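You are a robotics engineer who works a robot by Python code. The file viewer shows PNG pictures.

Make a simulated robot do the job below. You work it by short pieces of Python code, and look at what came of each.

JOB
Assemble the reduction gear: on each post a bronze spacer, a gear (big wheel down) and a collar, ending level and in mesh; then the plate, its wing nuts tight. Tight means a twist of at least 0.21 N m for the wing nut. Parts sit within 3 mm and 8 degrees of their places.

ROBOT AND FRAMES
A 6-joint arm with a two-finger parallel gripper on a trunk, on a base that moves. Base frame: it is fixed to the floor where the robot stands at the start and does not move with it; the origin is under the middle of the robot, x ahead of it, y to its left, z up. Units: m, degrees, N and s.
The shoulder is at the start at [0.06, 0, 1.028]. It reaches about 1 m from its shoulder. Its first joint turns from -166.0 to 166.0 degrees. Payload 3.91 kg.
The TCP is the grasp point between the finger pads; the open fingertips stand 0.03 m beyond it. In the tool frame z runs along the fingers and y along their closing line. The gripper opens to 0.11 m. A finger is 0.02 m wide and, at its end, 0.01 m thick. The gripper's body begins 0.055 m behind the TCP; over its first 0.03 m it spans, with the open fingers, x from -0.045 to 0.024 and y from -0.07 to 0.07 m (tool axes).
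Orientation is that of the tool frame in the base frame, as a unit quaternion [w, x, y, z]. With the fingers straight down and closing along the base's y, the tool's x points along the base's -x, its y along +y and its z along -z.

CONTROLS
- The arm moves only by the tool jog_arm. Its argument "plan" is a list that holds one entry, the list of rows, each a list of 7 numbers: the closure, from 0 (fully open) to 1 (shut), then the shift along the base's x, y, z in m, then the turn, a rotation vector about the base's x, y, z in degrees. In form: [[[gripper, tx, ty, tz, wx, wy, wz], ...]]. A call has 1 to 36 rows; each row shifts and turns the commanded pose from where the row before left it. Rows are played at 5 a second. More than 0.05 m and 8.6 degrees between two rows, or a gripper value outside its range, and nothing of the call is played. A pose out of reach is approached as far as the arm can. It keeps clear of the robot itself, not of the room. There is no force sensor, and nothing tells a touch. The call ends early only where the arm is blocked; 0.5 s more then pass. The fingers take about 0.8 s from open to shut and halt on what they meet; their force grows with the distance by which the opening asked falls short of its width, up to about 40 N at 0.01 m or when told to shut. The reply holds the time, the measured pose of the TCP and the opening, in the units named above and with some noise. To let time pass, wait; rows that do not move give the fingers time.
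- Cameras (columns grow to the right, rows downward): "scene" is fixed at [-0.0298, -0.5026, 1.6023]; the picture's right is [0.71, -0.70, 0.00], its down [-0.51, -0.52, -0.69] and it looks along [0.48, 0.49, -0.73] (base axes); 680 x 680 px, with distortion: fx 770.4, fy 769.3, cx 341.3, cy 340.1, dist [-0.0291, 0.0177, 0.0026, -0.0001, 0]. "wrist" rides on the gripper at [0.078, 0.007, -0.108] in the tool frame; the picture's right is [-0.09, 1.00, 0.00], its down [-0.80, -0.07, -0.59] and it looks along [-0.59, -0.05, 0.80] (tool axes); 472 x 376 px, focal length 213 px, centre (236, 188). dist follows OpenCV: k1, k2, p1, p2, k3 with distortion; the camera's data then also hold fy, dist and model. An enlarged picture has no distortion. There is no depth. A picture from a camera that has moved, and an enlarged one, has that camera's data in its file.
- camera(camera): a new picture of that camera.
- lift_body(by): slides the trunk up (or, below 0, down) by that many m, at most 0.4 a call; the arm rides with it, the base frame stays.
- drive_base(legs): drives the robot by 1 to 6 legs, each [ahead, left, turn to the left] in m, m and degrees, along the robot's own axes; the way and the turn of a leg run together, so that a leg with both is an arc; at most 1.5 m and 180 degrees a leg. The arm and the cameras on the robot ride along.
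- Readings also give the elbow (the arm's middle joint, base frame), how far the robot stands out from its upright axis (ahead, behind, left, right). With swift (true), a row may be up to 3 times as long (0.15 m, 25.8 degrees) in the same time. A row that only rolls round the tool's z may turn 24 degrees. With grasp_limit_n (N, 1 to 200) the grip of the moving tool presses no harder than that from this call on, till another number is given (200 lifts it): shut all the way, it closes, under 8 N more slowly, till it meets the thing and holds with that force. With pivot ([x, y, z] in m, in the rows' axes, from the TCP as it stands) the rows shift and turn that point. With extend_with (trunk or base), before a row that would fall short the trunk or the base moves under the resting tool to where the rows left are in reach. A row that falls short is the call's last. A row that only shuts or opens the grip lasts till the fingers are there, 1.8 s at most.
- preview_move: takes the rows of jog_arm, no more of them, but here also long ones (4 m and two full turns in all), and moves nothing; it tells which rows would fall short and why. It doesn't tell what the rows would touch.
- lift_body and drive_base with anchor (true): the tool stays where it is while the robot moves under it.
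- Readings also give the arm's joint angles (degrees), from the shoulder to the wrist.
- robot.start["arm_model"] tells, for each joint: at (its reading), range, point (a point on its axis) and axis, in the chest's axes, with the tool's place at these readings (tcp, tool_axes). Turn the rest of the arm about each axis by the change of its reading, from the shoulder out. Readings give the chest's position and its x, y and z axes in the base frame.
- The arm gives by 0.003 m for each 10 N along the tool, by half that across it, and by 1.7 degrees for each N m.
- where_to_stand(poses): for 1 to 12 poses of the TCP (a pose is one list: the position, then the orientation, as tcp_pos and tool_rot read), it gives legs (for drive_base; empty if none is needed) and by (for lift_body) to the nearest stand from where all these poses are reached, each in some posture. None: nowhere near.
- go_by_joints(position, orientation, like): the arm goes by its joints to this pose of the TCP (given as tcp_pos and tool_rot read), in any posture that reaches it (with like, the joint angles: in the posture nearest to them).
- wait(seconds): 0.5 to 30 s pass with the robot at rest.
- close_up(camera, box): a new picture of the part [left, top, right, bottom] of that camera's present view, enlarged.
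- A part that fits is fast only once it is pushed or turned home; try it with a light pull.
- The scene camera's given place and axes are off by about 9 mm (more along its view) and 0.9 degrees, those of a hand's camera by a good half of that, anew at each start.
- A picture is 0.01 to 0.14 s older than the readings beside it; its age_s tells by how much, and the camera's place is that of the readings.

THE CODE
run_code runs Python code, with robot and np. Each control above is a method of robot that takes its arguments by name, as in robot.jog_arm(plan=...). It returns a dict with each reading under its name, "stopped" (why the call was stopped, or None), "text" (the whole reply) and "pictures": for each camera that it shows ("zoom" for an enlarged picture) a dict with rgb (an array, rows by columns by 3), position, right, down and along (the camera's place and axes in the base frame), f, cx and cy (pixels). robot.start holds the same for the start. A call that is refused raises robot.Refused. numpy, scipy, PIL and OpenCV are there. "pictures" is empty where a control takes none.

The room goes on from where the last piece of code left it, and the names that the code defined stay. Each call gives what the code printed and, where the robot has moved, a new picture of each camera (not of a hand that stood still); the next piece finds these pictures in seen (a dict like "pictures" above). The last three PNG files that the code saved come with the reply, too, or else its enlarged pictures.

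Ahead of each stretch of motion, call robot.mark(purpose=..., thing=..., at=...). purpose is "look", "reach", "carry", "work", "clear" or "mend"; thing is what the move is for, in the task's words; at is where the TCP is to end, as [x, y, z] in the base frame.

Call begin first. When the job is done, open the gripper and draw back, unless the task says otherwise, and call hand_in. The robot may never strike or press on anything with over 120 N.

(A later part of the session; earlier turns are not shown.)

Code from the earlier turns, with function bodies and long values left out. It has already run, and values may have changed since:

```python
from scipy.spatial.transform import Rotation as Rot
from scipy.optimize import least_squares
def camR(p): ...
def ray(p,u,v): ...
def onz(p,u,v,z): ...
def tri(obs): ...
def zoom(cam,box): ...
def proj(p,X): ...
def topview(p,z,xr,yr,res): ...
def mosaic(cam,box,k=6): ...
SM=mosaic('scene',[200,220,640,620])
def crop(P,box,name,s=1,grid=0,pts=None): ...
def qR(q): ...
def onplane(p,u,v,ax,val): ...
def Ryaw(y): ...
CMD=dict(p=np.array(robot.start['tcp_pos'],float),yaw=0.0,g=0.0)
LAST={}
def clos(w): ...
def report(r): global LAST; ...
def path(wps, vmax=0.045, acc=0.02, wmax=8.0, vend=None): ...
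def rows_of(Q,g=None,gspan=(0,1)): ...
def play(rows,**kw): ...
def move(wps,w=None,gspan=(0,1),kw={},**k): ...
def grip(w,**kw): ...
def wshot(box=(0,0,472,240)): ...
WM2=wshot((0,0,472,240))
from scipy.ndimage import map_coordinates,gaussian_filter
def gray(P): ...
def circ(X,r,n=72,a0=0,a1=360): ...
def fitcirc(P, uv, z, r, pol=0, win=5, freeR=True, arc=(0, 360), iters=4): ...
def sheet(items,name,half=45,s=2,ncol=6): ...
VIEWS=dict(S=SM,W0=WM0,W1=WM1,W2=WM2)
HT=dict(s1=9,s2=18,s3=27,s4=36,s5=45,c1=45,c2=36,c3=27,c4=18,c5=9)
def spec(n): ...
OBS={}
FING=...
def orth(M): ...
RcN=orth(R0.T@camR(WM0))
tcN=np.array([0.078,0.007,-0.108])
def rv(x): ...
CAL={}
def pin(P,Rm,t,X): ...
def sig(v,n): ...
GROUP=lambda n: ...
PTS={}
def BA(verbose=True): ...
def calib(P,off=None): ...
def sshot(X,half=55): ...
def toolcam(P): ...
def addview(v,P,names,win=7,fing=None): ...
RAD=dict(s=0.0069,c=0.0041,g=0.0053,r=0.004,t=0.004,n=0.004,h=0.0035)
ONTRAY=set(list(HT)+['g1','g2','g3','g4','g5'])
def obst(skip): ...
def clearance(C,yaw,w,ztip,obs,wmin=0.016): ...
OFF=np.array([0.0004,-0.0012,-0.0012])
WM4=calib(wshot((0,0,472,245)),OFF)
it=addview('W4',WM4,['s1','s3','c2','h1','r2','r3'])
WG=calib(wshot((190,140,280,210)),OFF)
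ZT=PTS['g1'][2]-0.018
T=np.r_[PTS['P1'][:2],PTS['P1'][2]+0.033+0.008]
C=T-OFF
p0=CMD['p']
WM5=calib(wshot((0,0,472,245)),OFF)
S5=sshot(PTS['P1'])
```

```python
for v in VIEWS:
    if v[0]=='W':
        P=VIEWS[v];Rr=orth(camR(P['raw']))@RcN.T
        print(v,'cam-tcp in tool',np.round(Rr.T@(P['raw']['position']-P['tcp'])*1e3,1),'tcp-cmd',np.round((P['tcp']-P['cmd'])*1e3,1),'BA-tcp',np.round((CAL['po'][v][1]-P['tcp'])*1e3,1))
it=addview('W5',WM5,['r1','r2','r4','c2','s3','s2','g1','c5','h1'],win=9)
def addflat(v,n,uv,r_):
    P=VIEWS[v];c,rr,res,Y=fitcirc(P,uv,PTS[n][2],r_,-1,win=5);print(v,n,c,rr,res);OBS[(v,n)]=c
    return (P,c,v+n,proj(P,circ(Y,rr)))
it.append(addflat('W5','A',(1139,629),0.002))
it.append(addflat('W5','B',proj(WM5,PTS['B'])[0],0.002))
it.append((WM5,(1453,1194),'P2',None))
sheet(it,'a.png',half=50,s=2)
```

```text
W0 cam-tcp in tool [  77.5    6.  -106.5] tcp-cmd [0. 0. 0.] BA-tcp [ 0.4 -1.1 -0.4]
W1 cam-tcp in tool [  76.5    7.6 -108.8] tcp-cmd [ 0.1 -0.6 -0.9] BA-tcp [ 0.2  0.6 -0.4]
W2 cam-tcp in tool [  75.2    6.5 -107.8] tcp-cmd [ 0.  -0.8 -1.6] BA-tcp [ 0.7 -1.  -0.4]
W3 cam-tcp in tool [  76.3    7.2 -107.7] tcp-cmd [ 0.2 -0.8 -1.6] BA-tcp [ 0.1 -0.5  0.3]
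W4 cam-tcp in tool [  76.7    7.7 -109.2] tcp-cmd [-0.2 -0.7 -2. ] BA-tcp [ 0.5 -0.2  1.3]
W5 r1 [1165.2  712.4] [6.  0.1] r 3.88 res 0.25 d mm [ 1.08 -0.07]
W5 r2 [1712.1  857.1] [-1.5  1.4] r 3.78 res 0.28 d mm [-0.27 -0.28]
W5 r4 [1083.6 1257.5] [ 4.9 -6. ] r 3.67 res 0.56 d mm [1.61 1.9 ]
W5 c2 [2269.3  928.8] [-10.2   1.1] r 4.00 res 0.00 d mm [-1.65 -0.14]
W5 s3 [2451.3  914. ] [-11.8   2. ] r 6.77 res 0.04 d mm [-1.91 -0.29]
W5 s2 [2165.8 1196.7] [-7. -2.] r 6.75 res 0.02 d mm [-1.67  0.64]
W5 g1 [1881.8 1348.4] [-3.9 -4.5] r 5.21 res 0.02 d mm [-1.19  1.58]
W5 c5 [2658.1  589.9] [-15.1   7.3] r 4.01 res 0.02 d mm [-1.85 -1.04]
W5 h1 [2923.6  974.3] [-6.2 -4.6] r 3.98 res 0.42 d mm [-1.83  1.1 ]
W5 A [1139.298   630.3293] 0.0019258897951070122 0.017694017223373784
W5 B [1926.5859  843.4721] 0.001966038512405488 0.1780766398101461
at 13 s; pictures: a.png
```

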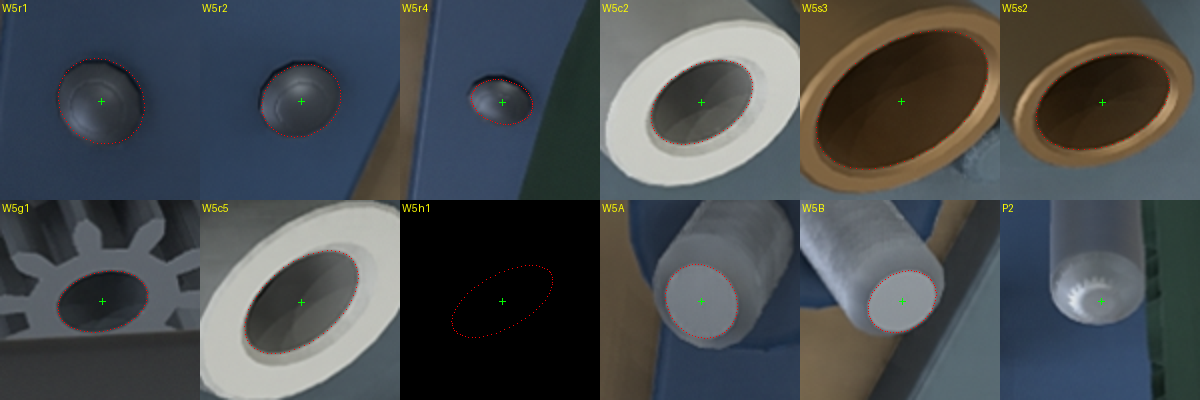

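```python
OBS.pop(('W5','h1'),None);OBS[('W5','P2')]=np.array([1451.5,1194.])
def BA(verbose=True):
    wv=[v for v in VIEWS if v[0]=='W'];names=sorted({n for v,n in OBS if sum(1 for a,b in OBS if b==n)>=2})
    X0=np.array([PTS[n] if n in PTS else tri([(VIEWS[v],*OBS[(v,m)]) for v,m in OBS if m==n])[0] for n in names])
    idx={n:i for i,n in enumerate(names)};nv=len(wv);B=18
    RS0=orth(camR(SM['raw']));tS0=SM['raw']['position']
    byv={v:[n for a,n in OBS if a==v and n in idx] for v in VIEWS}
    UV={v:np.array([OBS[(v,n)] for n in byv[v]]) for v in VIEWS};SG={v:np.array([sig(v,n) for n in byv[v]])[:,None] for v in VIEWS}
    RY={v:Ryaw(VIEWS[v]['yaw']) for v in wv};RR={v:orth(camR(VIEWS[v]['raw'])) for v in wv}
    def unpack(x):
        RS=rv(x[0:3])@RS0;tS=tS0+x[3:6];Rc=rv(x[6:9])@RcN;tc=tcN+x[9:12];po={}
        for i,v in enumerate(wv):
            y=x[B+6*i:B+6+6*i];po[v]=(rv(y[:3])@RY[v],VIEWS[v]['cmd']+y[3:])
        return RS,tS,Rc,tc,po,X0+x[B+6*nv:].reshape(-1,3)
    def f(x,det=False):
        RS,tS,Rc,tc,po,X=unpack(x);r=[x[0:3]/0.012,x[3:6]/0.008,x[6:9]/0.007,x[9:12]/0.004,x[12:15]/np.array([.0003,.0005,.0004]),x[15:18]/0.0015];D={}
        for v,P in VIEWS.items():
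            if v[0]=='S': Rm,t=RS,tS
            else: Rm,t=po[v][0]@Rc,po[v][1]+po[v][0]@tc
            if byv[v]:
                e=pin(P,Rm,t,X[[idx[n] for n in byv[v]]])-UV[v]
                r.append((e/SG[v]).ravel())
                if det: D.update({(v,n):e[i] for i,n in enumerate(byv[v])})
        for i,v in enumerate(wv):
            P=VIEWS[v];y=x[B+6*i:B+6+6*i];R_,p_=po[v];M=R_@RcN@RR[v].T
            r+=[y[:3]/np.radians(0.2),(y[3:]-x[15:18])/np.array([.0007,.0007,.0012]),(p_-P['tcp'])/0.0005,(p_+R_@tcN-P['raw']['position'])/0.0013,np.array([M[2,1]-M[1,2],M[0,2]-M[2,0],M[1,0]-M[0,1]])/2/np.radians(0.1)]
            for n,uv in FING.get(v,{}).items():
                Y=[(0.01+x[12])*(1 if n[1]=='a' else -1),(P['width']/2+x[13])*(1 if n[0]=='R' else -1),0.03+x[14]]
                e=pin(P,Rc,tc,Y)[0]-uv;r.append(e/1.0);D[(v,n)]=e
        for g in ['P','stud','r','g','t','h']:
            z=np.array([X[idx[n],2] for n in names if GROUP(n)==g])
            if len(z)>1: r.append((z-z.mean())/0.0001)
        return D if det else np.concatenate(r)
    o=least_squares(f,np.zeros(B+6*nv+X0.size),loss='soft_l1',f_scale=1.5,x_scale=1e-3)
    RS,tS,Rc,tc,po,X=unpack(o.x);CAL.update(RS=RS,tS=tS,Rc=Rc,tc=tc,po=po,off=o.x[15:18].copy(),fing=o.x[12:15].copy())
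    sd=np.sqrt(np.diag(np.linalg.inv(o.jac.T@o.jac)))
    for n in names: PTS[n]=X[idx[n]]
    for v,P in VIEWS.items():
        Rm,t=(RS,tS) if v[0]=='S' else (po[v][0]@Rc,po[v][1]+po[v][0]@tc)
        P.update(position=t,right=Rm[:,0],down=Rm[:,1],along=Rm[:,2])
        if v[0]=='W': P['R'],P['p']=po[v]
    print('cost %.1f'%o.cost,len(o.fun),'scene',np.degrees(o.x[:3]),o.x[3:6]*1e3,'\nhand',np.degrees(o.x[6:9]),o.x[9:12]*1e3,'sd',np.degrees(sd[6:9]),sd[9:12]*1e3,'fing',o.x[12:15]*1e3,'off',o.x[15:18]*1e3)
    for i,v in enumerate(wv): print(v,np.round(np.degrees(o.x[B+6*i:B+3+6*i]),2),np.round(o.x[B+3+6*i:B+6+6*i]*1e3,2),'vs reading',np.round((po[v][1]-VIEWS[v]['tcp'])*1e3,2))
    print('big',{k:np.round(e,1) for k,e in f(o.x,True).items() if np.abs(e).max()>1.8})
    if verbose:
        for n in names: print(n,PTS[n],np.round(sd[B+6*nv+3*idx[n]:][:3]*1e3,2))
BA()
def sil(P,C,r_,z1,z2,win=6,n=15):
    # returns lateral offset (m) of the cylinder axis along n, n itself, radius
    G=gray(P);h=np.array(C[:2])-P['position'][:2];D=np.linalg.norm(h);h/=D;nn=np.array([-h[1],h[0]]);out=[]
    zs=np.linspace(z1,z2,n)
    a=proj(P,[C[0],C[1],(z1+z2)/2])[0];b=proj(P,[C[0]+nn[0]*.001,C[1]+nn[1]*.001,(z1+z2)/2])[0];w=win/np.linalg.norm(b-a)*.001
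    s=np.linspace(-w,w,49)
    for sg in (-1,1):
        lat=sg*r_/np.sqrt(1-(r_/D)**2)+s
        X=np.concatenate([np.c_[C[0]+nn[0]*lat,C[1]+nn[1]*lat,np.full(len(s),z)] for z in zs]);uv=proj(P,X)
        I=np.stack([map_coordinates(G[...,k],[uv[:,1],uv[:,0]],order=1) for k in range(3)],-1).reshape(n,len(s),3)
        E=gaussian_filter(np.median(np.linalg.norm(np.gradient(I,axis=1),axis=2),0),1.5);out.append(lat[E.argmax()])
    return (out[0]+out[1])/2,nn,(out[1]-out[0])/2*np.sqrt(1-(r_/D)**2)
PTS['P1']=onz(SM,*OBS[('S','P1')],PTS['P2'][2]);print(PTS['P1'])
for v,z1,z2 in [('S',.845,.885),('W1',.845,.88),('W5',.845,.872),('S',.822,.832),('S',.811,.816)]:
    print(v,sil(VIEWS[v],PTS['P1'],0.0036 if z1>.84 else 0.0049 if z1>.82 else 0.0063,z1,z2))
for n in ['P2','P3','P4','P5']:
    for v in ['S','W1']: print(n,v,sil(VIEWS[v],PTS[n],0.0036,.878,.887))
ZT=PTS['g1'][2]-0.018
TC=toolcam(WM5);zt=(WM4['p'][2]-PTS['s1'][2]);print('ztool',zt)
c,rr,res,Y=fitcirc(TC,(1398,1028),zt,0.0069,1);print(c,rr,res,Y)
print('spacer in world',WM5['p']+WM5['R']@Y,'post',PTS['P1'])
```

```text
cost 36.4 324 scene [ 0.1532 -0.1364  0.4155] [-7.6317 -1.7367  0.5897] 
hand [ 0.3329 -0.1668 -0.2771] [ 4.7097  2.9842 -0.1775] sd [0.061  0.0653 0.0588] [0.3459 0.1876 0.5329] fing [0.152  0.5585 0.0036] off [ 0.1785 -0.6467 -0.8578]
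W0 [-0.01 -0.01 -0.03] [ 0.13 -0.84 -0.04] vs reading [ 0.13 -0.84 -0.04]
W1 [-0.1   0.34  0.12] [ 0.08 -0.04 -1.75] vs reading [-0.02  0.56 -0.85]
W2 [-0.02  0.03 -0.02] [ 0.43 -1.55 -2.25] vs reading [ 0.43 -0.75 -0.65]
W3 [ 0.01  0.03 -0.  ] [ 0.13 -1.05 -1.56] vs reading [-0.07 -0.25  0.04]
W4 [-0.04  0.08  0.14] [ 0.07 -0.69 -0.97] vs reading [0.22 0.03 1.08]
W5 [0.03 0.21 0.1 ] [0.28 0.14 1.42] vs reading [0.08 0.34 1.08]
big {}
A [0.3475 0.1134 0.8974] [0.3  0.36 0.63]
B [0.4387 0.0842 0.8975] [0.29 0.36 0.63]
C [ 0.3708 -0.1287  0.8974] [0.37 0.52 0.63]
D [ 0.2795 -0.0997  0.8974] [0.39 0.51 0.63]
P2 [0.3793 0.0261 0.8915] [0.29 0.39 0.63]
P3 [ 0.3505 -0.0052  0.8915] [0.33 0.41 0.63]
P4 [ 0.3559 -0.0473  0.8915] [0.34 0.45 0.63]
P5 [ 0.327  -0.0783  0.8915] [0.36 0.47 0.63]
c1 [0.5529 0.14   0.8537] [0.39 0.41 0.69]
c2 [0.5213 0.0411 0.8447] [0.26 0.37 0.63]
c5 [0.5824 0.0873 0.8179] [0.31 0.39 0.67]
g1 [ 0.4806 -0.0799  0.8265] [0.28 0.44 0.64]
g2 [ 0.4515 -0.1713  0.8265] [0.35 0.53 0.65]
g4 [ 0.5092 -0.2399  0.8265] [0.42 0.62 0.66]
g5 [ 0.4222 -0.2625  0.8265] [0.45 0.72 0.66]
h1 [0.6659 0.0118 0.8228] [0.38 0.46 0.69]
n1 [ 0.3617 -0.1773  0.8089] [0.44 0.57 0.71]
n2 [ 0.2496 -0.1415  0.8088] [0.47 0.56 0.7 ]
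r1 [0.3293 0.0753 0.8097] [0.35 0.39 0.66]
r2 [0.432  0.0424 0.8098] [0.3  0.38 0.65]
r3 [ 0.3894 -0.0907  0.8097] [0.38 0.47 0.66]
r4 [ 0.2867 -0.0581  0.8098] [0.41 0.47 0.66]
s1 [ 0.5599 -0.0112  0.818 ] [0.28 0.42 0.66]
s2 [ 0.534  -0.0341  0.827 ] [0.27 0.42 0.65]
s3 [0.5586 0.0379 0.836 ] [0.28 0.39 0.65]
sO [0.595  0.0034 0.818 ] [0.31 0.43 0.69]
t1 [0.543  0.2207 0.8091] [0.63 0.54 0.9 ]
t4 [ 0.3794 -0.2904  0.8091] [0.66 1.21 0.9 ]
[0.3738 0.0681 0.8915]
S (np.float64(-8.191918208762727e-05), array([-0.8121,  0.5835]), np.float64(0.00368191811356991))
W1 (np.float64(0.00024464306467375865), array([0.8711, 0.491 ]), np.float64(0.0037358722382256813))
W5 (np.float64(9.699320656286086e-05), array([ 0.9961, -0.0877]), np.float64(0.0036969048082845157))
S (np.float64(-8.414023984414749e-05), array([-0.8121,  0.5835]), np.float64(0.004928046068866809))
S (np.float64(-0.00025478751991336434), array([-0.8121,  0.5835]), np.float64(0.005195964851075485))
P2 S (np.float64(-2.6546048720382234e-05), array([-0.7863,  0.6178]), np.float64(0.003732728353193707))
P2 W1 (np.float64(5.3592764698292845e-05), array([0.9096, 0.4155]), np.float64(0.0036535828680002553))
P3 S (np.float64(0.0006952102192379634), array([-0.7895,  0.6137]), np.float64(0.003059289708990791))
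P3 W1 (np.float64(0.00010132805082724446), array([0.9717, 0.2363]), np.float64(0.0037519692131103037))
P4 S (np.float64(2.5308876198406726e-05), array([-0.758 ,  0.6523]), np.float64(0.003675925275333161))
P4 W1 (np.float64(0.00013256290547250223), array([0.976 , 0.2178]), np.float64(0.0037325491313244166))
P5 S (np.float64(0.00024518413877018357), array([-0.7599,  0.6501]), np.float64(0.004041322352678755))
P5 W1 (np.float64(0.0001756612622437466), array([0.9957, 0.0927]), np.float64(0.003625092329994716))
ztool 0.024099904707256092
[1397.5907 1031.8265] 0.006886823281915793 0.5093038861533512 [-0.0006 -0.      0.0241]
spacer in world [0.3738 0.0685 0.9112] post [0.3738 0.0681 0.8915]
at 13 s; pictures: none, as the robot has not moved
```

```python
PTS['P1'][:2]+=[0.0001,0.0]
C=np.array([CMD['p'][0]+0.0001,CMD['p'][1]-0.0006,0.8433])
r=move([((C[0],C[1],0.925),-88,0.005),(C,-88)],vmax=0.022,acc=0.012,vend=0.003)
W_=calib(wshot((170,110,300,230)),np.array(r['tcp_pos'])-CMD['p']);crop(W_,[0,0,780,720],'a.png',grid=100)
S_=sshot([*PTS['P1'][:2],0.84]);crop(S_,[0,0,660,660],'b.png',grid=100)
```

```text
t 14.7 cmd [0.3737 0.0684 0.8433] yaw -88.0 err mm [ 0.5  1.  -0.6] rot err [-0.09  0.24  0.11] w 0.0174 stopped None
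  joints [-23.8, 37.5, 0.0, 119.8, 0.3, 22.9, 111.4] chest [0.0008, 0.0006, 1.0277]
at 15 s; pictures: scene, wrist, a.png, b.png
```

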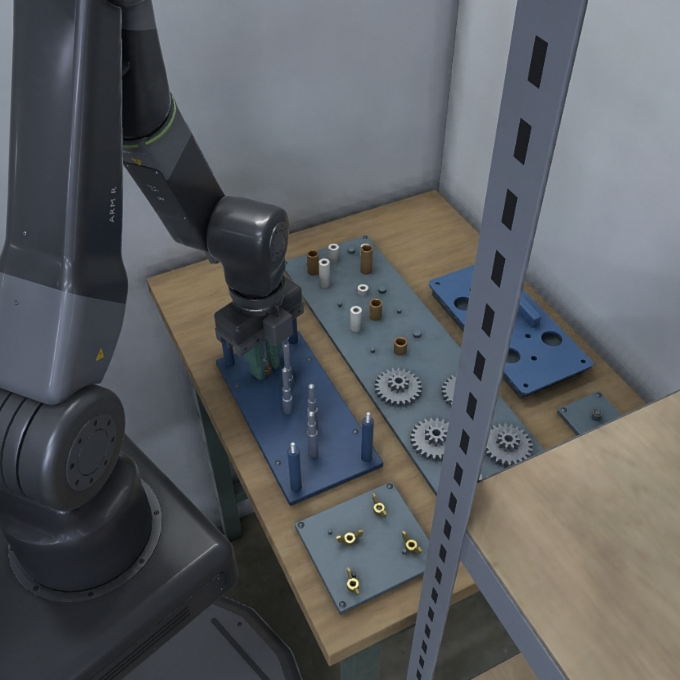

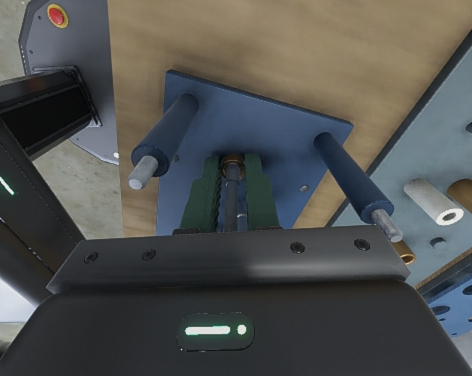

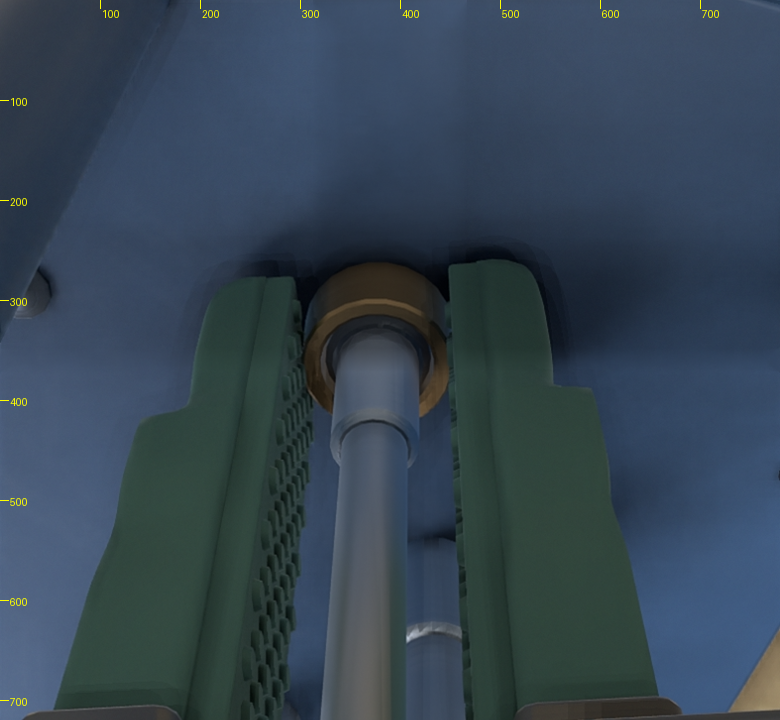

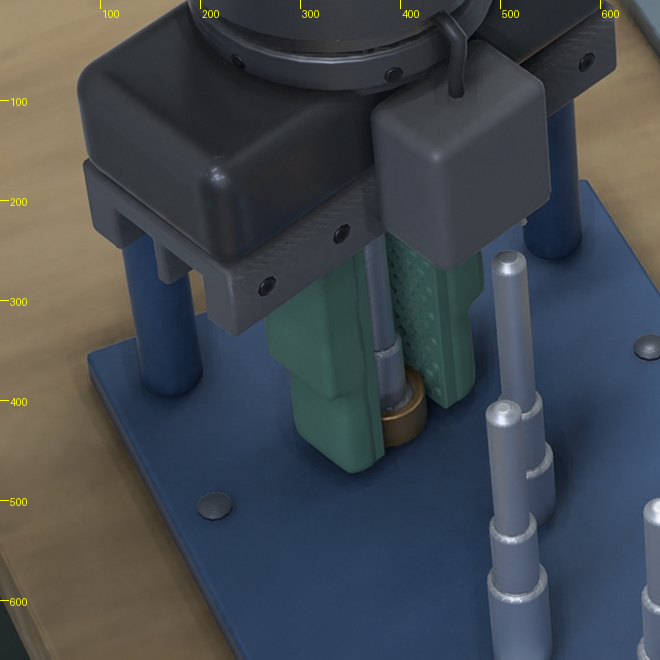

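```python
def path(wps,vmax=0.047,acc=0.02,wmax=8.2,vend=None,vstart=None,alat=0.022):
    k=vmax/wmax
    P=[np.r_[CMD['p'],CMD['yaw']*k]]+[np.r_[np.array(w[0],float),w[1]*k] for w in wps]
    B=[0]+[(w[2] if len(w)>2 else 0) for w in wps]
    pts=[P[0]]
    for i in range(1,len(P)-1):
        a,b,c=P[i-1],P[i],P[i+1];la,lc=np.linalg.norm((b-a)[:3])+1e-9,np.linalg.norm((c-b)[:3])+1e-9
        ra,rc=B[i] if np.ndim(B[i]) else (B[i],B[i])
        if ra>0:
            s=b+(a-b)*min(ra/la,0.5 if i>1 else 1);e=b+(c-b)*min(rc/lc,0.5 if i<len(P)-2 else 1)
            pts+=[(1-t)**2*s+2*t*(1-t)*b+t*t*e for t in np.linspace(0,1,200)]
        else: pts.append(b)
    pts.append(P[-1]);pts=np.array(pts);dd=np.diff(pts,axis=0)
    ds=np.maximum(np.linalg.norm(dd[:,:3],axis=1),np.abs(dd[:,3]))+1e-12
    S=np.r_[0,np.cumsum(ds)];L=S[-1];N=600
    s=np.linspace(0,L,N+1);h=L/N;Q=np.stack([np.interp(s,S,pts[:,j]) for j in range(4)],1)
    kap=np.r_[0,np.linalg.norm(np.diff(Q[:,:3],2,axis=0),axis=1)/h/h,0];kap=gaussian_filter(kap,max(1,0.003/h))
    v=np.minimum(vmax,np.sqrt(alat/(kap+1e-9)))
    v=np.minimum(v,np.minimum(np.sqrt(2*(vstart or acc)*s),np.sqrt(2*(vend or acc)*(L-s))))
    for i in range(N): v[i+1]=min(v[i+1],np.sqrt(v[i]**2+2*acc*h))
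    for i in range(N,0,-1): v[i-1]=min(v[i-1],np.sqrt(v[i]**2+2*acc*h))
    T=np.r_[0,np.cumsum(2*h/(v[1:]+v[:-1]))];n=max(1,int(np.ceil(T[-1])))
    sr=np.interp(np.linspace(0,T[-1],n+1)[1:],T,s)
    out=np.stack([np.interp(sr,S,pts[:,j]) for j in range(4)],1);out[:,3]/=k;out[-1]=P[-1]/[1,1,1,k]
    return out
def offat(X):  # expected (true - commanded)
    f=np.clip((np.hypot(X[0]-0.06,X[1])-0.32)/0.2,0,1.3)
    return np.array([0.0003,0.0004,0.0003])*(1-f)+np.array([0.0001,-0.0009,-0.0014])*f
ZT=0.809
for n in ['s4','s5','c3']: PTS[n]=onz(SM,*OBS[('S',n)],ZT+HT[n]/1e3)
PTS['c4']=onz(SM,991,158,ZT+0.018);PTS['g3']=onz(WM2,*OBS[('W2','g3')],PTS['g1'][2])
for n,tip in [('s2',0.006),('s3',0.009),('s4',0.018),('s5',0.027)]:
    print(n,PTS[n],[(y,round(clearance(PTS[n],y,0.03,ZT+tip,obst(n))[0]*1e3)) for y in range(-110,20,10)])
```

```text
s2 [ 0.534  -0.0341  0.827 ] [(-110, 7), (-100, 8), (-90, 9), (-80, 9), (-70, 8), (-60, 7), (-50, 9), (-40, 12), (-30, 11), (-20, 11), (-10, 13), (0, 15), (10, 12)]
s3 [0.5586 0.0379 0.836 ] [(-110, -3), (-100, -2), (-90, -2), (-80, -3), (-70, -1), (-60, 3), (-50, 8), (-40, 13), (-30, 16), (-20, 18), (-10, 20), (0, 20), (10, 18)]
s4 [0.5609 0.1743 0.845 ] [(-110, 7), (-100, 8), (-90, 8), (-80, 7), (-70, 6), (-60, 8), (-50, 3), (-40, -2), (-30, -5), (-20, -4), (-10, -4), (0, -5), (10, -4)]
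s5 [0.6213 0.1182 0.854 ] [(-110, 28), (-100, 32), (-90, 36), (-80, 37), (-70, 38), (-60, 38), (-50, 35), (-40, 31), (-30, 27), (-20, 24), (-10, 22), (0, 22), (10, 23)]
at 15 s; pictures: none, as the robot has not moved
```

```python
def reach_tube(n,yaw,tip,wopen=0.03,wrel=0.03,release=True,thing=None):
    T=np.r_[PTS[n][:2],ZT+tip+0.03];C=T-offat(T);p0=CMD['p'].copy();y0=CMD['yaw']
    if release:
        robot.mark(purpose='clear',thing=HELD['thing'],at=[p0[0],p0[1],0.95])
        grip(wrel)
    thing=thing or ('bronze spacer, %d mm'%HT[n] if n[0]=='s' else 'collar, %d mm'%HT[n])
    robot.mark(purpose='reach',thing=thing,at=T.tolist())
    move([((p0[0],p0[1],0.965),y0,(0.03,0.04)),((C[0],C[1],0.95),yaw,(0.05,0.045)),(C,yaw)],w=wopen,gspan=(0.35,0.6),vend=0.007)
    HELD.update(thing=thing,n=n,tip=tip)
    P=calib(wshot((170,110,300,230)),np.array(LAST['tcp_pos'])-CMD['p'])
    X=PTS[n];r_=RAD[n[0]];c,rr,res,Y=fitcirc(P,proj(P,X)[0],X[2],r_,1,win=9);c,rr,res,Y=fitcirc(P,c,X[2],r_,1,win=4)
    Yt=P['R'].T@(Y-P['p']);print('seen',Y,'r %.2f res %.2f'%(rr*1e3,res),'in tool mm',np.round(Yt*1e3,2));HELD['tool']=Yt
    crop(P,[0,0,780,720],'a.png',grid=100,pts=proj(P,circ(Y,rr)));return P
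HELD=dict(thing='shortest bronze spacer')
W_=reach_tube('s2',-65,0.006)
S_=sshot([*PTS['P1'][:2],0.84]);crop(S_,[0,0,660,660],'b.png',grid=100,pts=proj(S_,circ([*PTS['P1'][:2],0.8183],0.0088)))
```

```text
t 15.8 cmd [0.3737 0.0684 0.8433] yaw -88.0 err mm [ 0.5  1.3 -0.8] rot err [-0.09  0.24  0.11] w 0.0305 stopped None
  joints [-23.9, 37.5, 0.0, 119.7, 0.3, 23.0, 111.5] chest [0.0008, 0.0006, 1.0277]
t 18.9 cmd [ 0.5339 -0.0335  0.846 ] yaw -65.0 err mm [ 0.3 -0.8  0.2] rot err [ 0.03  0.25 -0.09] w 0.0305 stopped None
  joints [-3.7, 46.5, 0.0, 93.5, 0.0, 40.1, 68.8] chest [0.0001, -0.0005, 1.028]
seen [ 0.5338 -0.0338  0.827 ] r 6.89 res 0.84 in tool mm [ 0.64 -0.1  19.23]
at 19 s; pictures: scene, wrist, a.png, b.png
```

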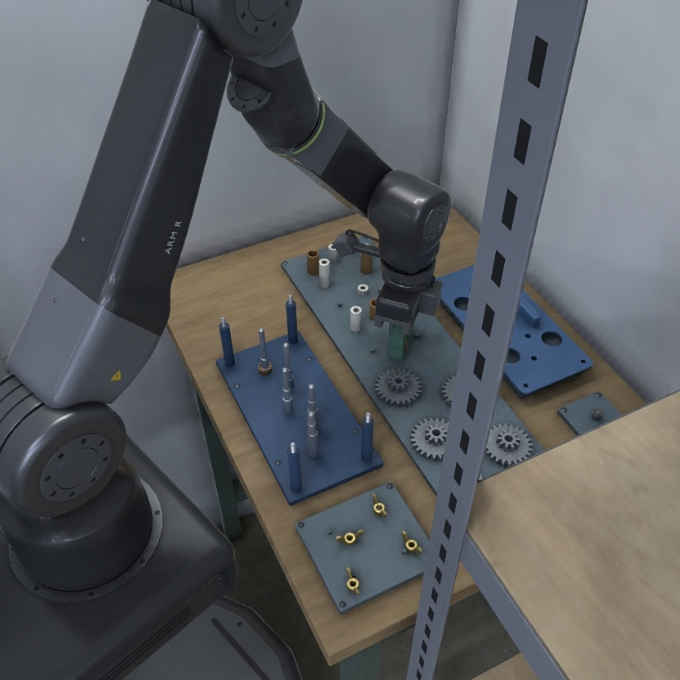

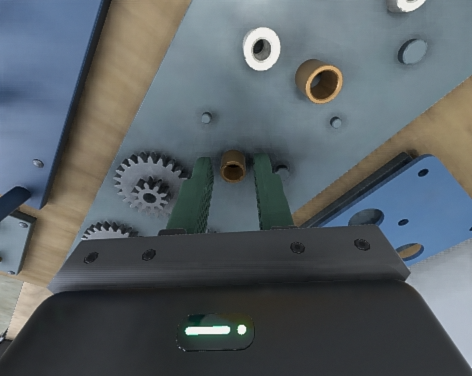

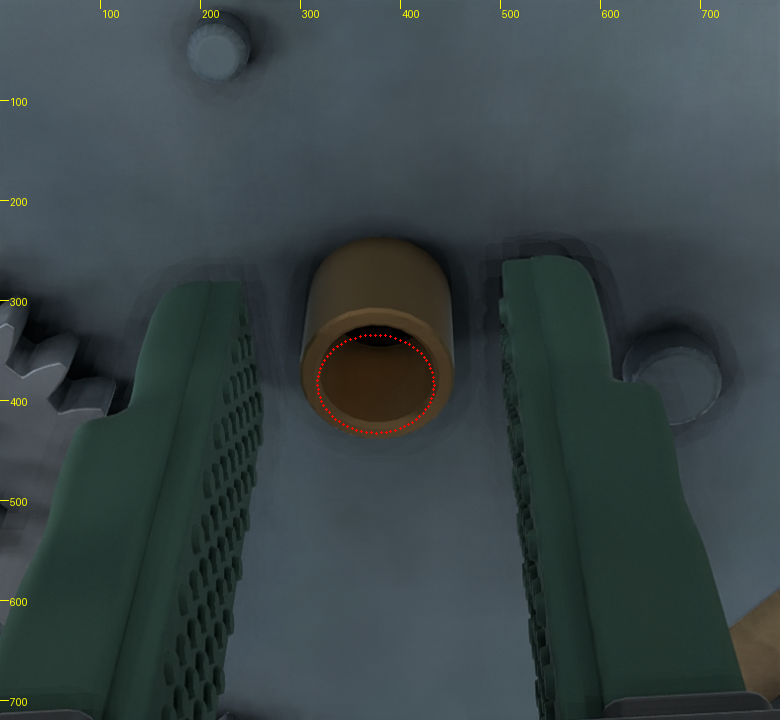

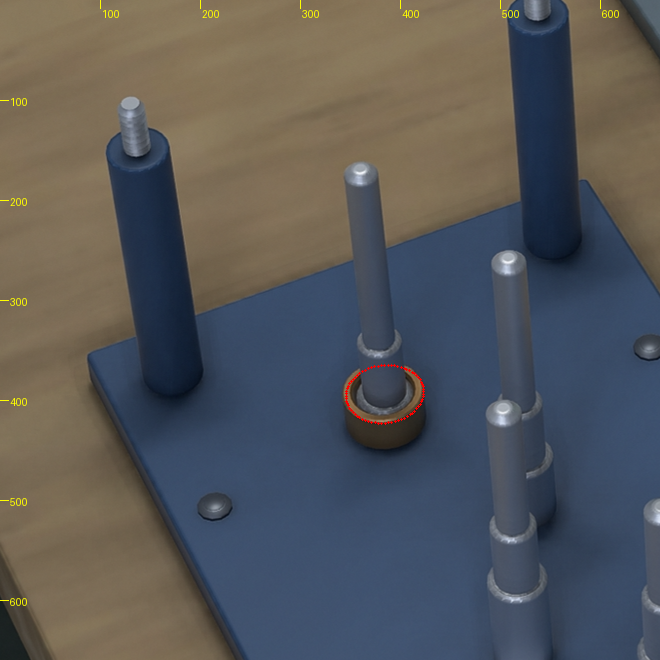

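```python
def findcirc(P,X,r_,pol=1,rng=22):
    G=gray(P);pts=proj(P,circ(X,r_));p2=proj(P,circ(X,r_,72,1,361));c=proj(P,X)[0]
    tg=p2-pts;nn=np.stack([tg[:,1],-tg[:,0]],1);nn/=np.linalg.norm(nn,axis=1)[:,None];nn*=np.sign(((pts-c)*nn).sum(1))[:,None]
    d=np.arange(-rng,rng+1,1.0);DX,DY=np.meshgrid(d,d);sh=np.stack([DX.ravel(),DY.ravel()],1)
    def samp(o):
        S=pts[None]+sh[:,None]+o*nn[None];return np.stack([map_coordinates(G[...,k],[S[...,1],S[...,0]],order=1,mode='nearest') for k in range(3)],-1)
    a,b=samp(1.5),samp(-1.5);D=np.log(a+15)-np.log(b+15)
    E=np.linalg.norm(D,axis=2) if pol==0 else pol*D.sum(2)
    sc=np.tanh(E/0.25).mean(1);j=sc.argmax()
    c2,rr,res,Y=fitcirc(P,c+sh[j],X[2],r_,pol,win=3);return c2,rr,res,Y,sc[j]
def hidden(P,X,m=0.008):
    # is X hidden by the hand or outside the picture?
    u,v=proj(P,X)[0];H,W=P['rgb'].shape[:2]
    if not(30<u<W-30 and 30<v<H-30): return True
    if (np.array(X)-P['position'])@P['along']<0.02: return True
    Xt=P['R'].T@(np.array(X)-P['p']);o=CAL['tc']
    for t in np.linspace(0.1,0.98,120):
        x,y,z=o+t*(Xt-o);mm=m*t
        if -0.12<z<-0.055+mm and -0.045<x<0.024+mm and abs(y)<0.065+mm: return True
        if -0.06<z<0.03+mm and abs(x)<0.01+mm and P['width']/2-mm<abs(y)<P['width']/2+0.015+mm: return True
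    return False
def landmarks():
    L={n:(PTS[n],RAD[n[0]],1,0.6) for n in ONTRAY}
    L.update({n:(PTS[n],0.0039,0,1.5) for n in ['r1','r2','r3','r4','t1','t4','n1','n2']})
    if not STATE.get('plate'): L.update({n:(PTS[n],0.0035,1,0.5) for n in ['h1','h2','h3','h4'] if n in PTS})
    L.update({n:(PTS[n],0.00195,-1,0.6) for n in 'ABCD' if n not in STATE.get('nuts',[])})
    return L
STATE={}
def locate(P,skip=(),extra={},show=None,maxd=0.4):
    Rr=orth(camR(P['raw']))@RcN.T;p0=P['tcp']
    def setpose(x):
        R_=rv(x[:3])@Rr;p_=p0+x[3:];Rm=R_@CAL['Rc'];P.update(R=R_,p=p_,position=p_+R_@CAL['tc'],right=Rm[:,0],down=Rm[:,1],along=Rm[:,2])
    setpose(np.zeros(6));ob={};it=[]
    for n,(X,r_,pol,sg) in {**landmarks(),**extra}.items():
        if n in skip or hidden(P,X) or np.linalg.norm(X-P['position'])>maxd: continue
        c,rr,res,Y,sc=findcirc(P,X,r_,pol,rng=18)
        ok=res<0.45 and sc>0.45 and abs(rr/r_-1)<0.06
        if ok: ob[n]=(X,c,sg)
        it.append((P,c,'%s %s %.2f %.2f'%(n,'ok' if ok else 'X',sc,res),proj(P,circ(Y,rr))))
    def f(x):
        setpose(x);r=[x[:3]/np.radians(0.1),x[3:]/0.0007]
        for n,(X,c,sg) in ob.items():
            d=(X-P['position'])@P['along'];r.append((proj(P,X)[0]-c)/np.hypot(sg,0.00012*P['f']/d))
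        return np.concatenate(r)
    o=least_squares(f,np.zeros(6),loss='soft_l1',x_scale=1e-3);f(o.x);sd=np.sqrt(np.diag(np.linalg.inv(o.jac.T@o.jac)))
    print('located with',{n:np.round(proj(P,X)[0]-c,1).tolist() for n,(X,c,sg) in ob.items()})
    print('  true-cmd mm',np.round((P['p']-P['cmd'])*1e3,2),'sd',np.round(sd[3:]*1e3,2),'rot',np.round(Rot.from_matrix(P['R']@Ryaw(P['yaw']).T).as_rotvec(degrees=True),2))
    P['ob']=ob
    if show and it: sheet(it,show,half=75,s=1,ncol=8)
    return P
WM6=locate(calib(wshot((0,0,472,245))),skip=['s2'],show='a.png')
c,rr,res,Y,sc=findcirc(WM6,PTS['s2'],0.0069);print(Y,PTS['s2'],rr,res,sc,WM6['R'].T@(Y-WM6['p']))
```

```text
located with {'g1': [0.4, -0.7], 'c2': [-0.1, -0.1], 'r3': [0.2, 0.6], 'n1': [-1.2, 1.1], 'h1': [-0.0, 0.4]}
  true-cmd mm [ 0.57 -1.38  2.22] sd [0.09 0.08 0.12] rot [-0.06  0.2  -0.06]
[ 0.5341 -0.0341  0.827 ] [ 0.534  -0.0341  0.827 ] 0.006841725174645851 0.03081185769476702 0.9695053 [0.0008 0.     0.0213]
at 19 s; pictures: a.png
```

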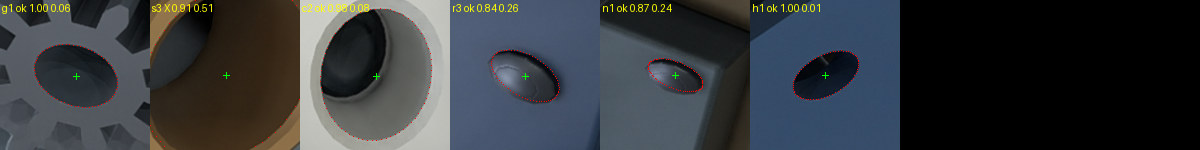

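```python
HELD['tool']=WM6['R'].T@(Y-WM6['p'])
def carry_tube(post,yaw,gap=0.006,force=20,zc=None):
    n=HELD['n'];h=HT[n]/1e3
    grip(0,grasp_limit_n=force);ONTRAY.discard(n)
    t=HELD['tool'].copy();t[1]=0;t[2]+=h;HELD['bot']=t
    X=PTS[post]+[0,0,gap];T=X-Ryaw(yaw)@t;C=T-np.array([0.0003,0.0,0.001]);p0=CMD['p'].copy()
    robot.mark(purpose='carry',thing=HELD['thing'],at=[T[0],T[1],SEAT[n]+t[2]])
    zc=zc or 0.925+t[2]
    move([((p0[0],p0[1],zc),CMD['yaw'],(0.055,0.05)),((C[0],C[1],zc+0.003),yaw,(0.04,0.02)),(C,yaw)],vend=0.008)
    return hover_check(post)
def hover_check(post):
    P=locate(calib(wshot((0,0,472,245))));n=HELD['n']
    TC=toolcam(P);top=HELD['tool'].copy();top[1]=0
    c,rr,res,Y,sc=findcirc(TC,top,RAD[n[0]],0,rng=10);print('in hand now',np.round(Y*1e3,2),'was',np.round(HELD['tool']*1e3,2),'res %.2f sc %.2f'%(res,sc))
    B=P['p']+P['R']@HELD['bot'];d=PTS[post]-B;print('post - part bottom mm',np.round(d*1e3,2));HELD['d']=d;HELD['B']=B
    ro=0.009 if n[0]=='s' else 0.008
    pts=np.concatenate([proj(TC,circ(top,ro,60)),proj(TC,circ(HELD['bot'],ro,30,-90,90)),proj(P,[[*PTS[post][:2],z] for z in np.arange(0.81,0.892,0.003)])])
    crop(P,[1000,600,1800,1300],'a.png',s=1.3,pts=pts);return P
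ZB=0.8093
SEAT={'s%d'%i:ZB for i in range(1,6)}
W_=carry_tube('P2',-55)
```

```text
t 20.1 cmd [ 0.5339 -0.0335  0.846 ] yaw -65.0 err mm [-0.2 -1.   0.4] rot err [-0.01  0.41 -0.09] w 0.0176 stopped None
  joints [-3.7, 46.5, 0.0, 93.4, 0.0, 40.3, 68.8] chest [0.0001, -0.0005, 1.028]
t 22.7 cmd [0.3795 0.0254 0.9358] yaw -55.0 err mm [ 0.6 -0.6 -0.1] rot err [ 0.21  0.15 -0.03] w 0.0176 stopped None
  joints [-16.1, 22.1, 0.0, 116.9, 0.2, 41.1, 70.9] chest [0.001, 0.0006, 1.0281]
located with {'s3': [-0.1, 0.0], 'c2': [-0.1, -0.0], 'c1': [0.1, 0.0], 'c5': [0.1, -0.1], 'r1': [0.9, 0.4], 'r2': [0.5, 0.8], 'n1': [-0.2, -0.9], 'n2': [-1.5, 1.1], 'A': [0.3, -0.2], 'B': [-0.6, -0.1], 'D': [0.0, -0.1]}
  true-cmd mm [ 0.36 -0.51  0.06] sd [0.1  0.1  0.11] rot [ 0.1   0.16 -0.04]
in hand now [-0.42 -0.15 21.27] was [ 0.79  0.03 21.27] res 0.21 sc 0.78
post - part bottom mm [ 0.04  0.44 -5.06]
at 23 s; pictures: scene, wrist, a.png
```

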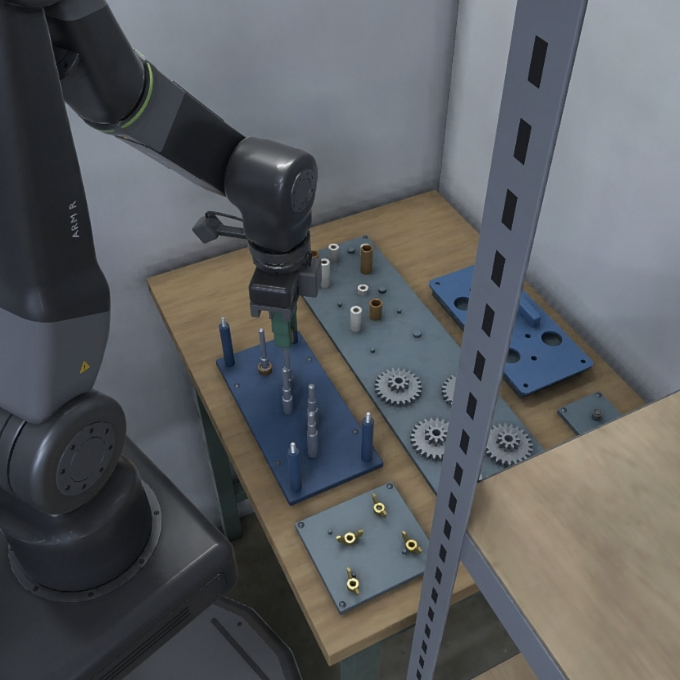

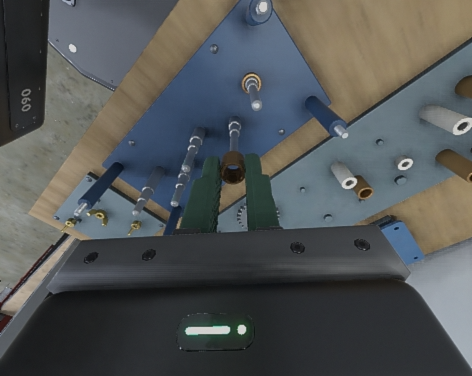

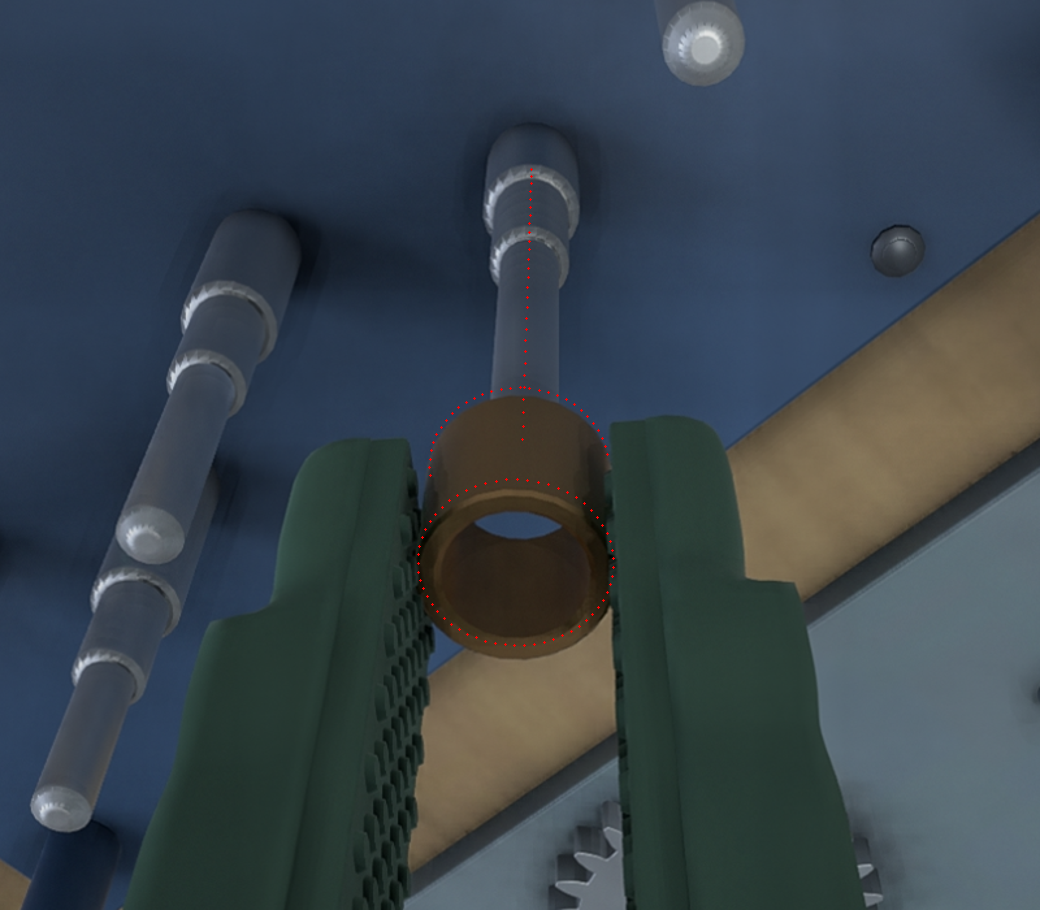

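```python
TC=toolcam(W_)
for z in [0.0213,0.0194]:
    c,rr,res,Y,sc=findcirc(TC,[0.0005,0,z],0.0069,0,rng=10);print(z,Y*1e3,rr*1e3,res)
HELD['tool']=Y.copy();HELD['bot']=Y+[0,0,0.018];HELD['bot'][1]=0
B=W_['p']+W_['R']@HELD['bot'];HELD['d']=PTS['P2']-B;HELD['B']=B;print(HELD['d']*1e3)
def move(wps,w=None,gspan=(0,1),kw={},still=1,**k):
    rows=rows_of(path(wps,**k),None if w is None else clos(w),gspan)
    return play(rows+[[rows[-1][0],0,0,0,0,0,0]]*still,**kw)
def lower(zseat,above=0.0004,vmax=0.022,vend=0.003):
    d=HELD['d'];C=CMD['p']+[d[0],d[1],zseat+above-HELD['B'][2]];y=CMD['yaw']
    move([((C[0],C[1],CMD['p'][2]-0.004),y,0.003),(C,y)],vmax=vmax,acc=0.012,vend=vend)
    P=calib(wshot((170,110,300,230)),np.array(LAST['tcp_pos'])-CMD['p']);TC=toolcam(P)
    ro=0.009 if HELD['n'][0]=='s' else 0.008
    crop(P,[0,0,780,720],'a.png',pts=np.concatenate([proj(TC,circ(HELD['tool'],ro,60)),proj(TC,circ(HELD['bot'],ro,30,-90,90))]));return P
W_=lower(ZB)
```

```text
0.0213 [-0.4381 -0.149  21.3   ] 6.916696722732404 0.22351292542937598
0.0194 [ 0.7836  0.0005 19.4   ] 6.814338594955165 0.2139959622282644
[ 0.0343  0.4468 -6.9337]
t 24.9 cmd [0.3795 0.0259 0.847 ] yaw -55.0 err mm [0.1 0.4 1.3] rot err [ 0.21  0.15 -0.03] w 0.0176 stopped None
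  joints [-16.1, 36.6, 0.0, 119.8, 0.5, 23.6, 70.7] chest [0.0012, 0.0009, 1.0281]
at 25 s; pictures: scene, wrist, a.png
```

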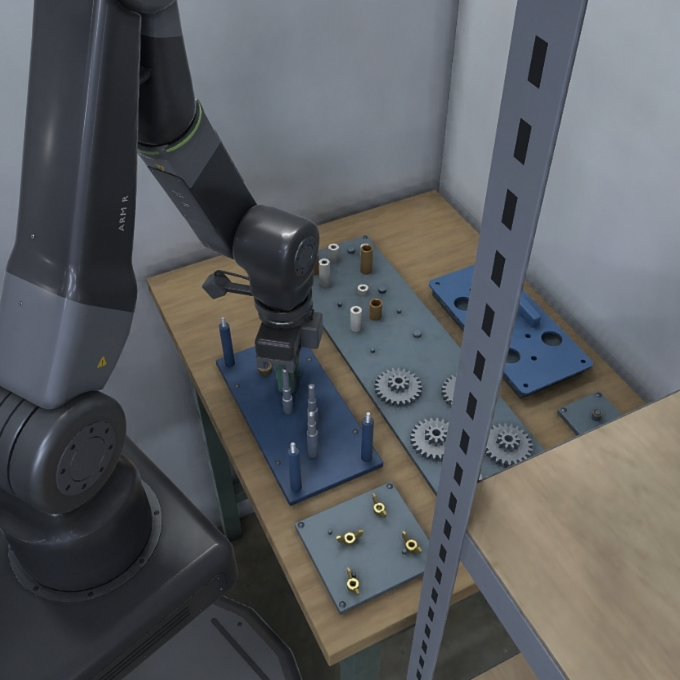

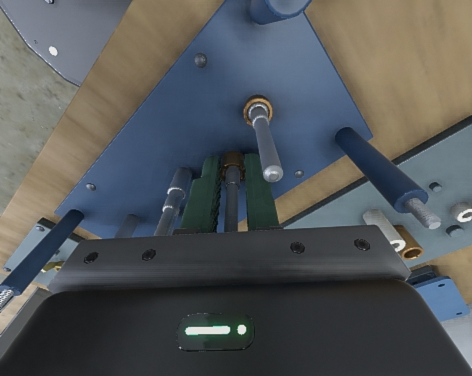

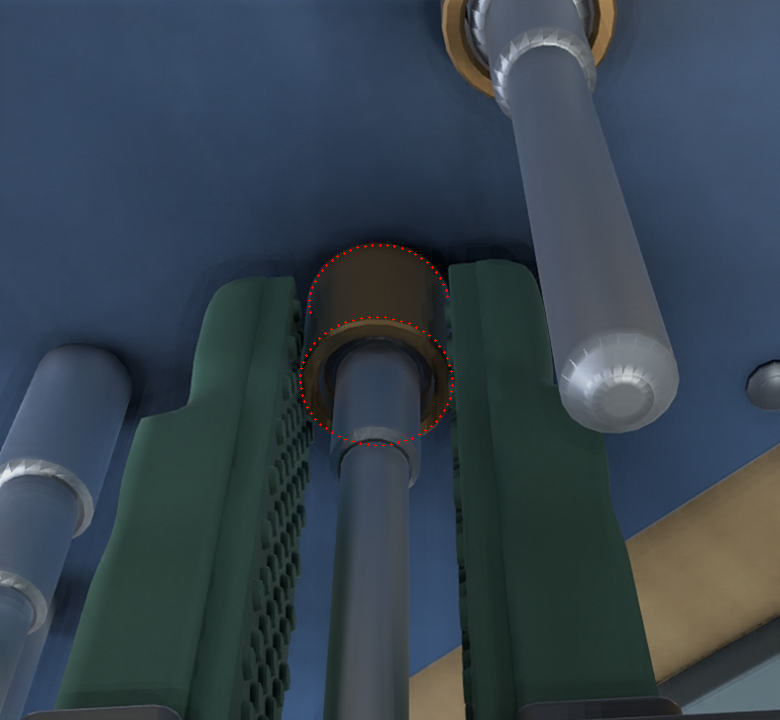

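```python
def reach_tube(n,yaw,tip,wopen=0.03,wrel=0.03,release=True,zc=0.965):
    T=np.r_[PTS[n][:2],ZT+tip+0.03];C=T-offat(T);p0=CMD['p'].copy();y0=CMD['yaw']
    if release:
        robot.mark(purpose='clear',thing=HELD['thing'],at=[p0[0],p0[1],0.95])
        grip(wrel)
    thing='bronze spacer, %d mm'%HT[n] if n[0]=='s' else 'collar, %d mm'%HT[n]
    robot.mark(purpose='reach',thing=thing,at=T.tolist())
    move([((p0[0],p0[1],zc),y0,(0.03,0.04)),((C[0],C[1],0.95),yaw,(0.05,0.045)),(C,yaw)],w=wopen,gspan=(0.35,0.6),vend=0.007)
    HELD.update(thing=thing,n=n,tip=tip)
    return measure_tube()
def measure_tube():
    n=HELD['n'];P=locate(calib(wshot((0,0,472,245))),skip=[n])
    c,rr,res,Y,sc=findcirc(P,PTS[n],RAD[n[0]]);Yt=P['R'].T@(Y-P['p']);HELD['tool']=Yt
    print('seen',Y,'map',PTS[n],'r %.2f res %.2f sc %.2f'%(rr*1e3,res,sc),'in tool mm',np.round(Yt*1e3,2))
    crop(P,[1020,660,1800,1380],'a.png',pts=proj(P,circ(Y,rr)));return P
def sview(name='b.png',pts=None):
    P=calib(mosaic('scene',[225,305,355,480]));crop(P,[0,0,780,1050],name,pts=None if pts is None else proj(P,pts));return P
W_=reach_tube('s3',-45,0.009)
S_=sview(pts=np.concatenate([circ([*PTS['P%d'%i][:2],ZB+0.009*i],0.009,24) for i in (1,2)]))
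```

```text
t 25.9 cmd [0.3795 0.0259 0.847 ] yaw -55.0 err mm [-0.3 -1.3  0.7] rot err [ 0.21  0.15 -0.03] w 0.0306 stopped None
  joints [-16.0, 36.7, 0.0, 119.9, 0.5, 23.6, 70.7] chest [0.0013, 0.0007, 1.0281]
t 29.0 cmd [0.5585 0.0387 0.8492] yaw -45.0 err mm [1.3 0.  0.9] rot err [-0.17  0.19 -0.18] w 0.0306 stopped None
  joints [-11.9, 48.0, 0.0, 88.9, -0.2, 43.1, 57.2] chest [0.0019, 0.0007, 1.028]
located with {'g1': [-0.5, -0.1], 'c2': [0.4, -0.4], 'c1': [-0.2, 2.1], 's5': [-1.1, 0.5], 'c4': [6.0, -4.9], 'c5': [-0.4, 0.4]}
  true-cmd mm [ 0.49 -0.46  1.42] sd [0.1  0.08 0.12] rot [-0.1   0.11 -0.14]
seen [0.5586 0.0379 0.836 ] map [0.5586 0.0379 0.836 ] r 6.85 res 0.25 sc 0.98 in tool mm [ 0.05 -0.43 14.67]
at 29 s; pictures: scene, wrist, a.png, b.png
```

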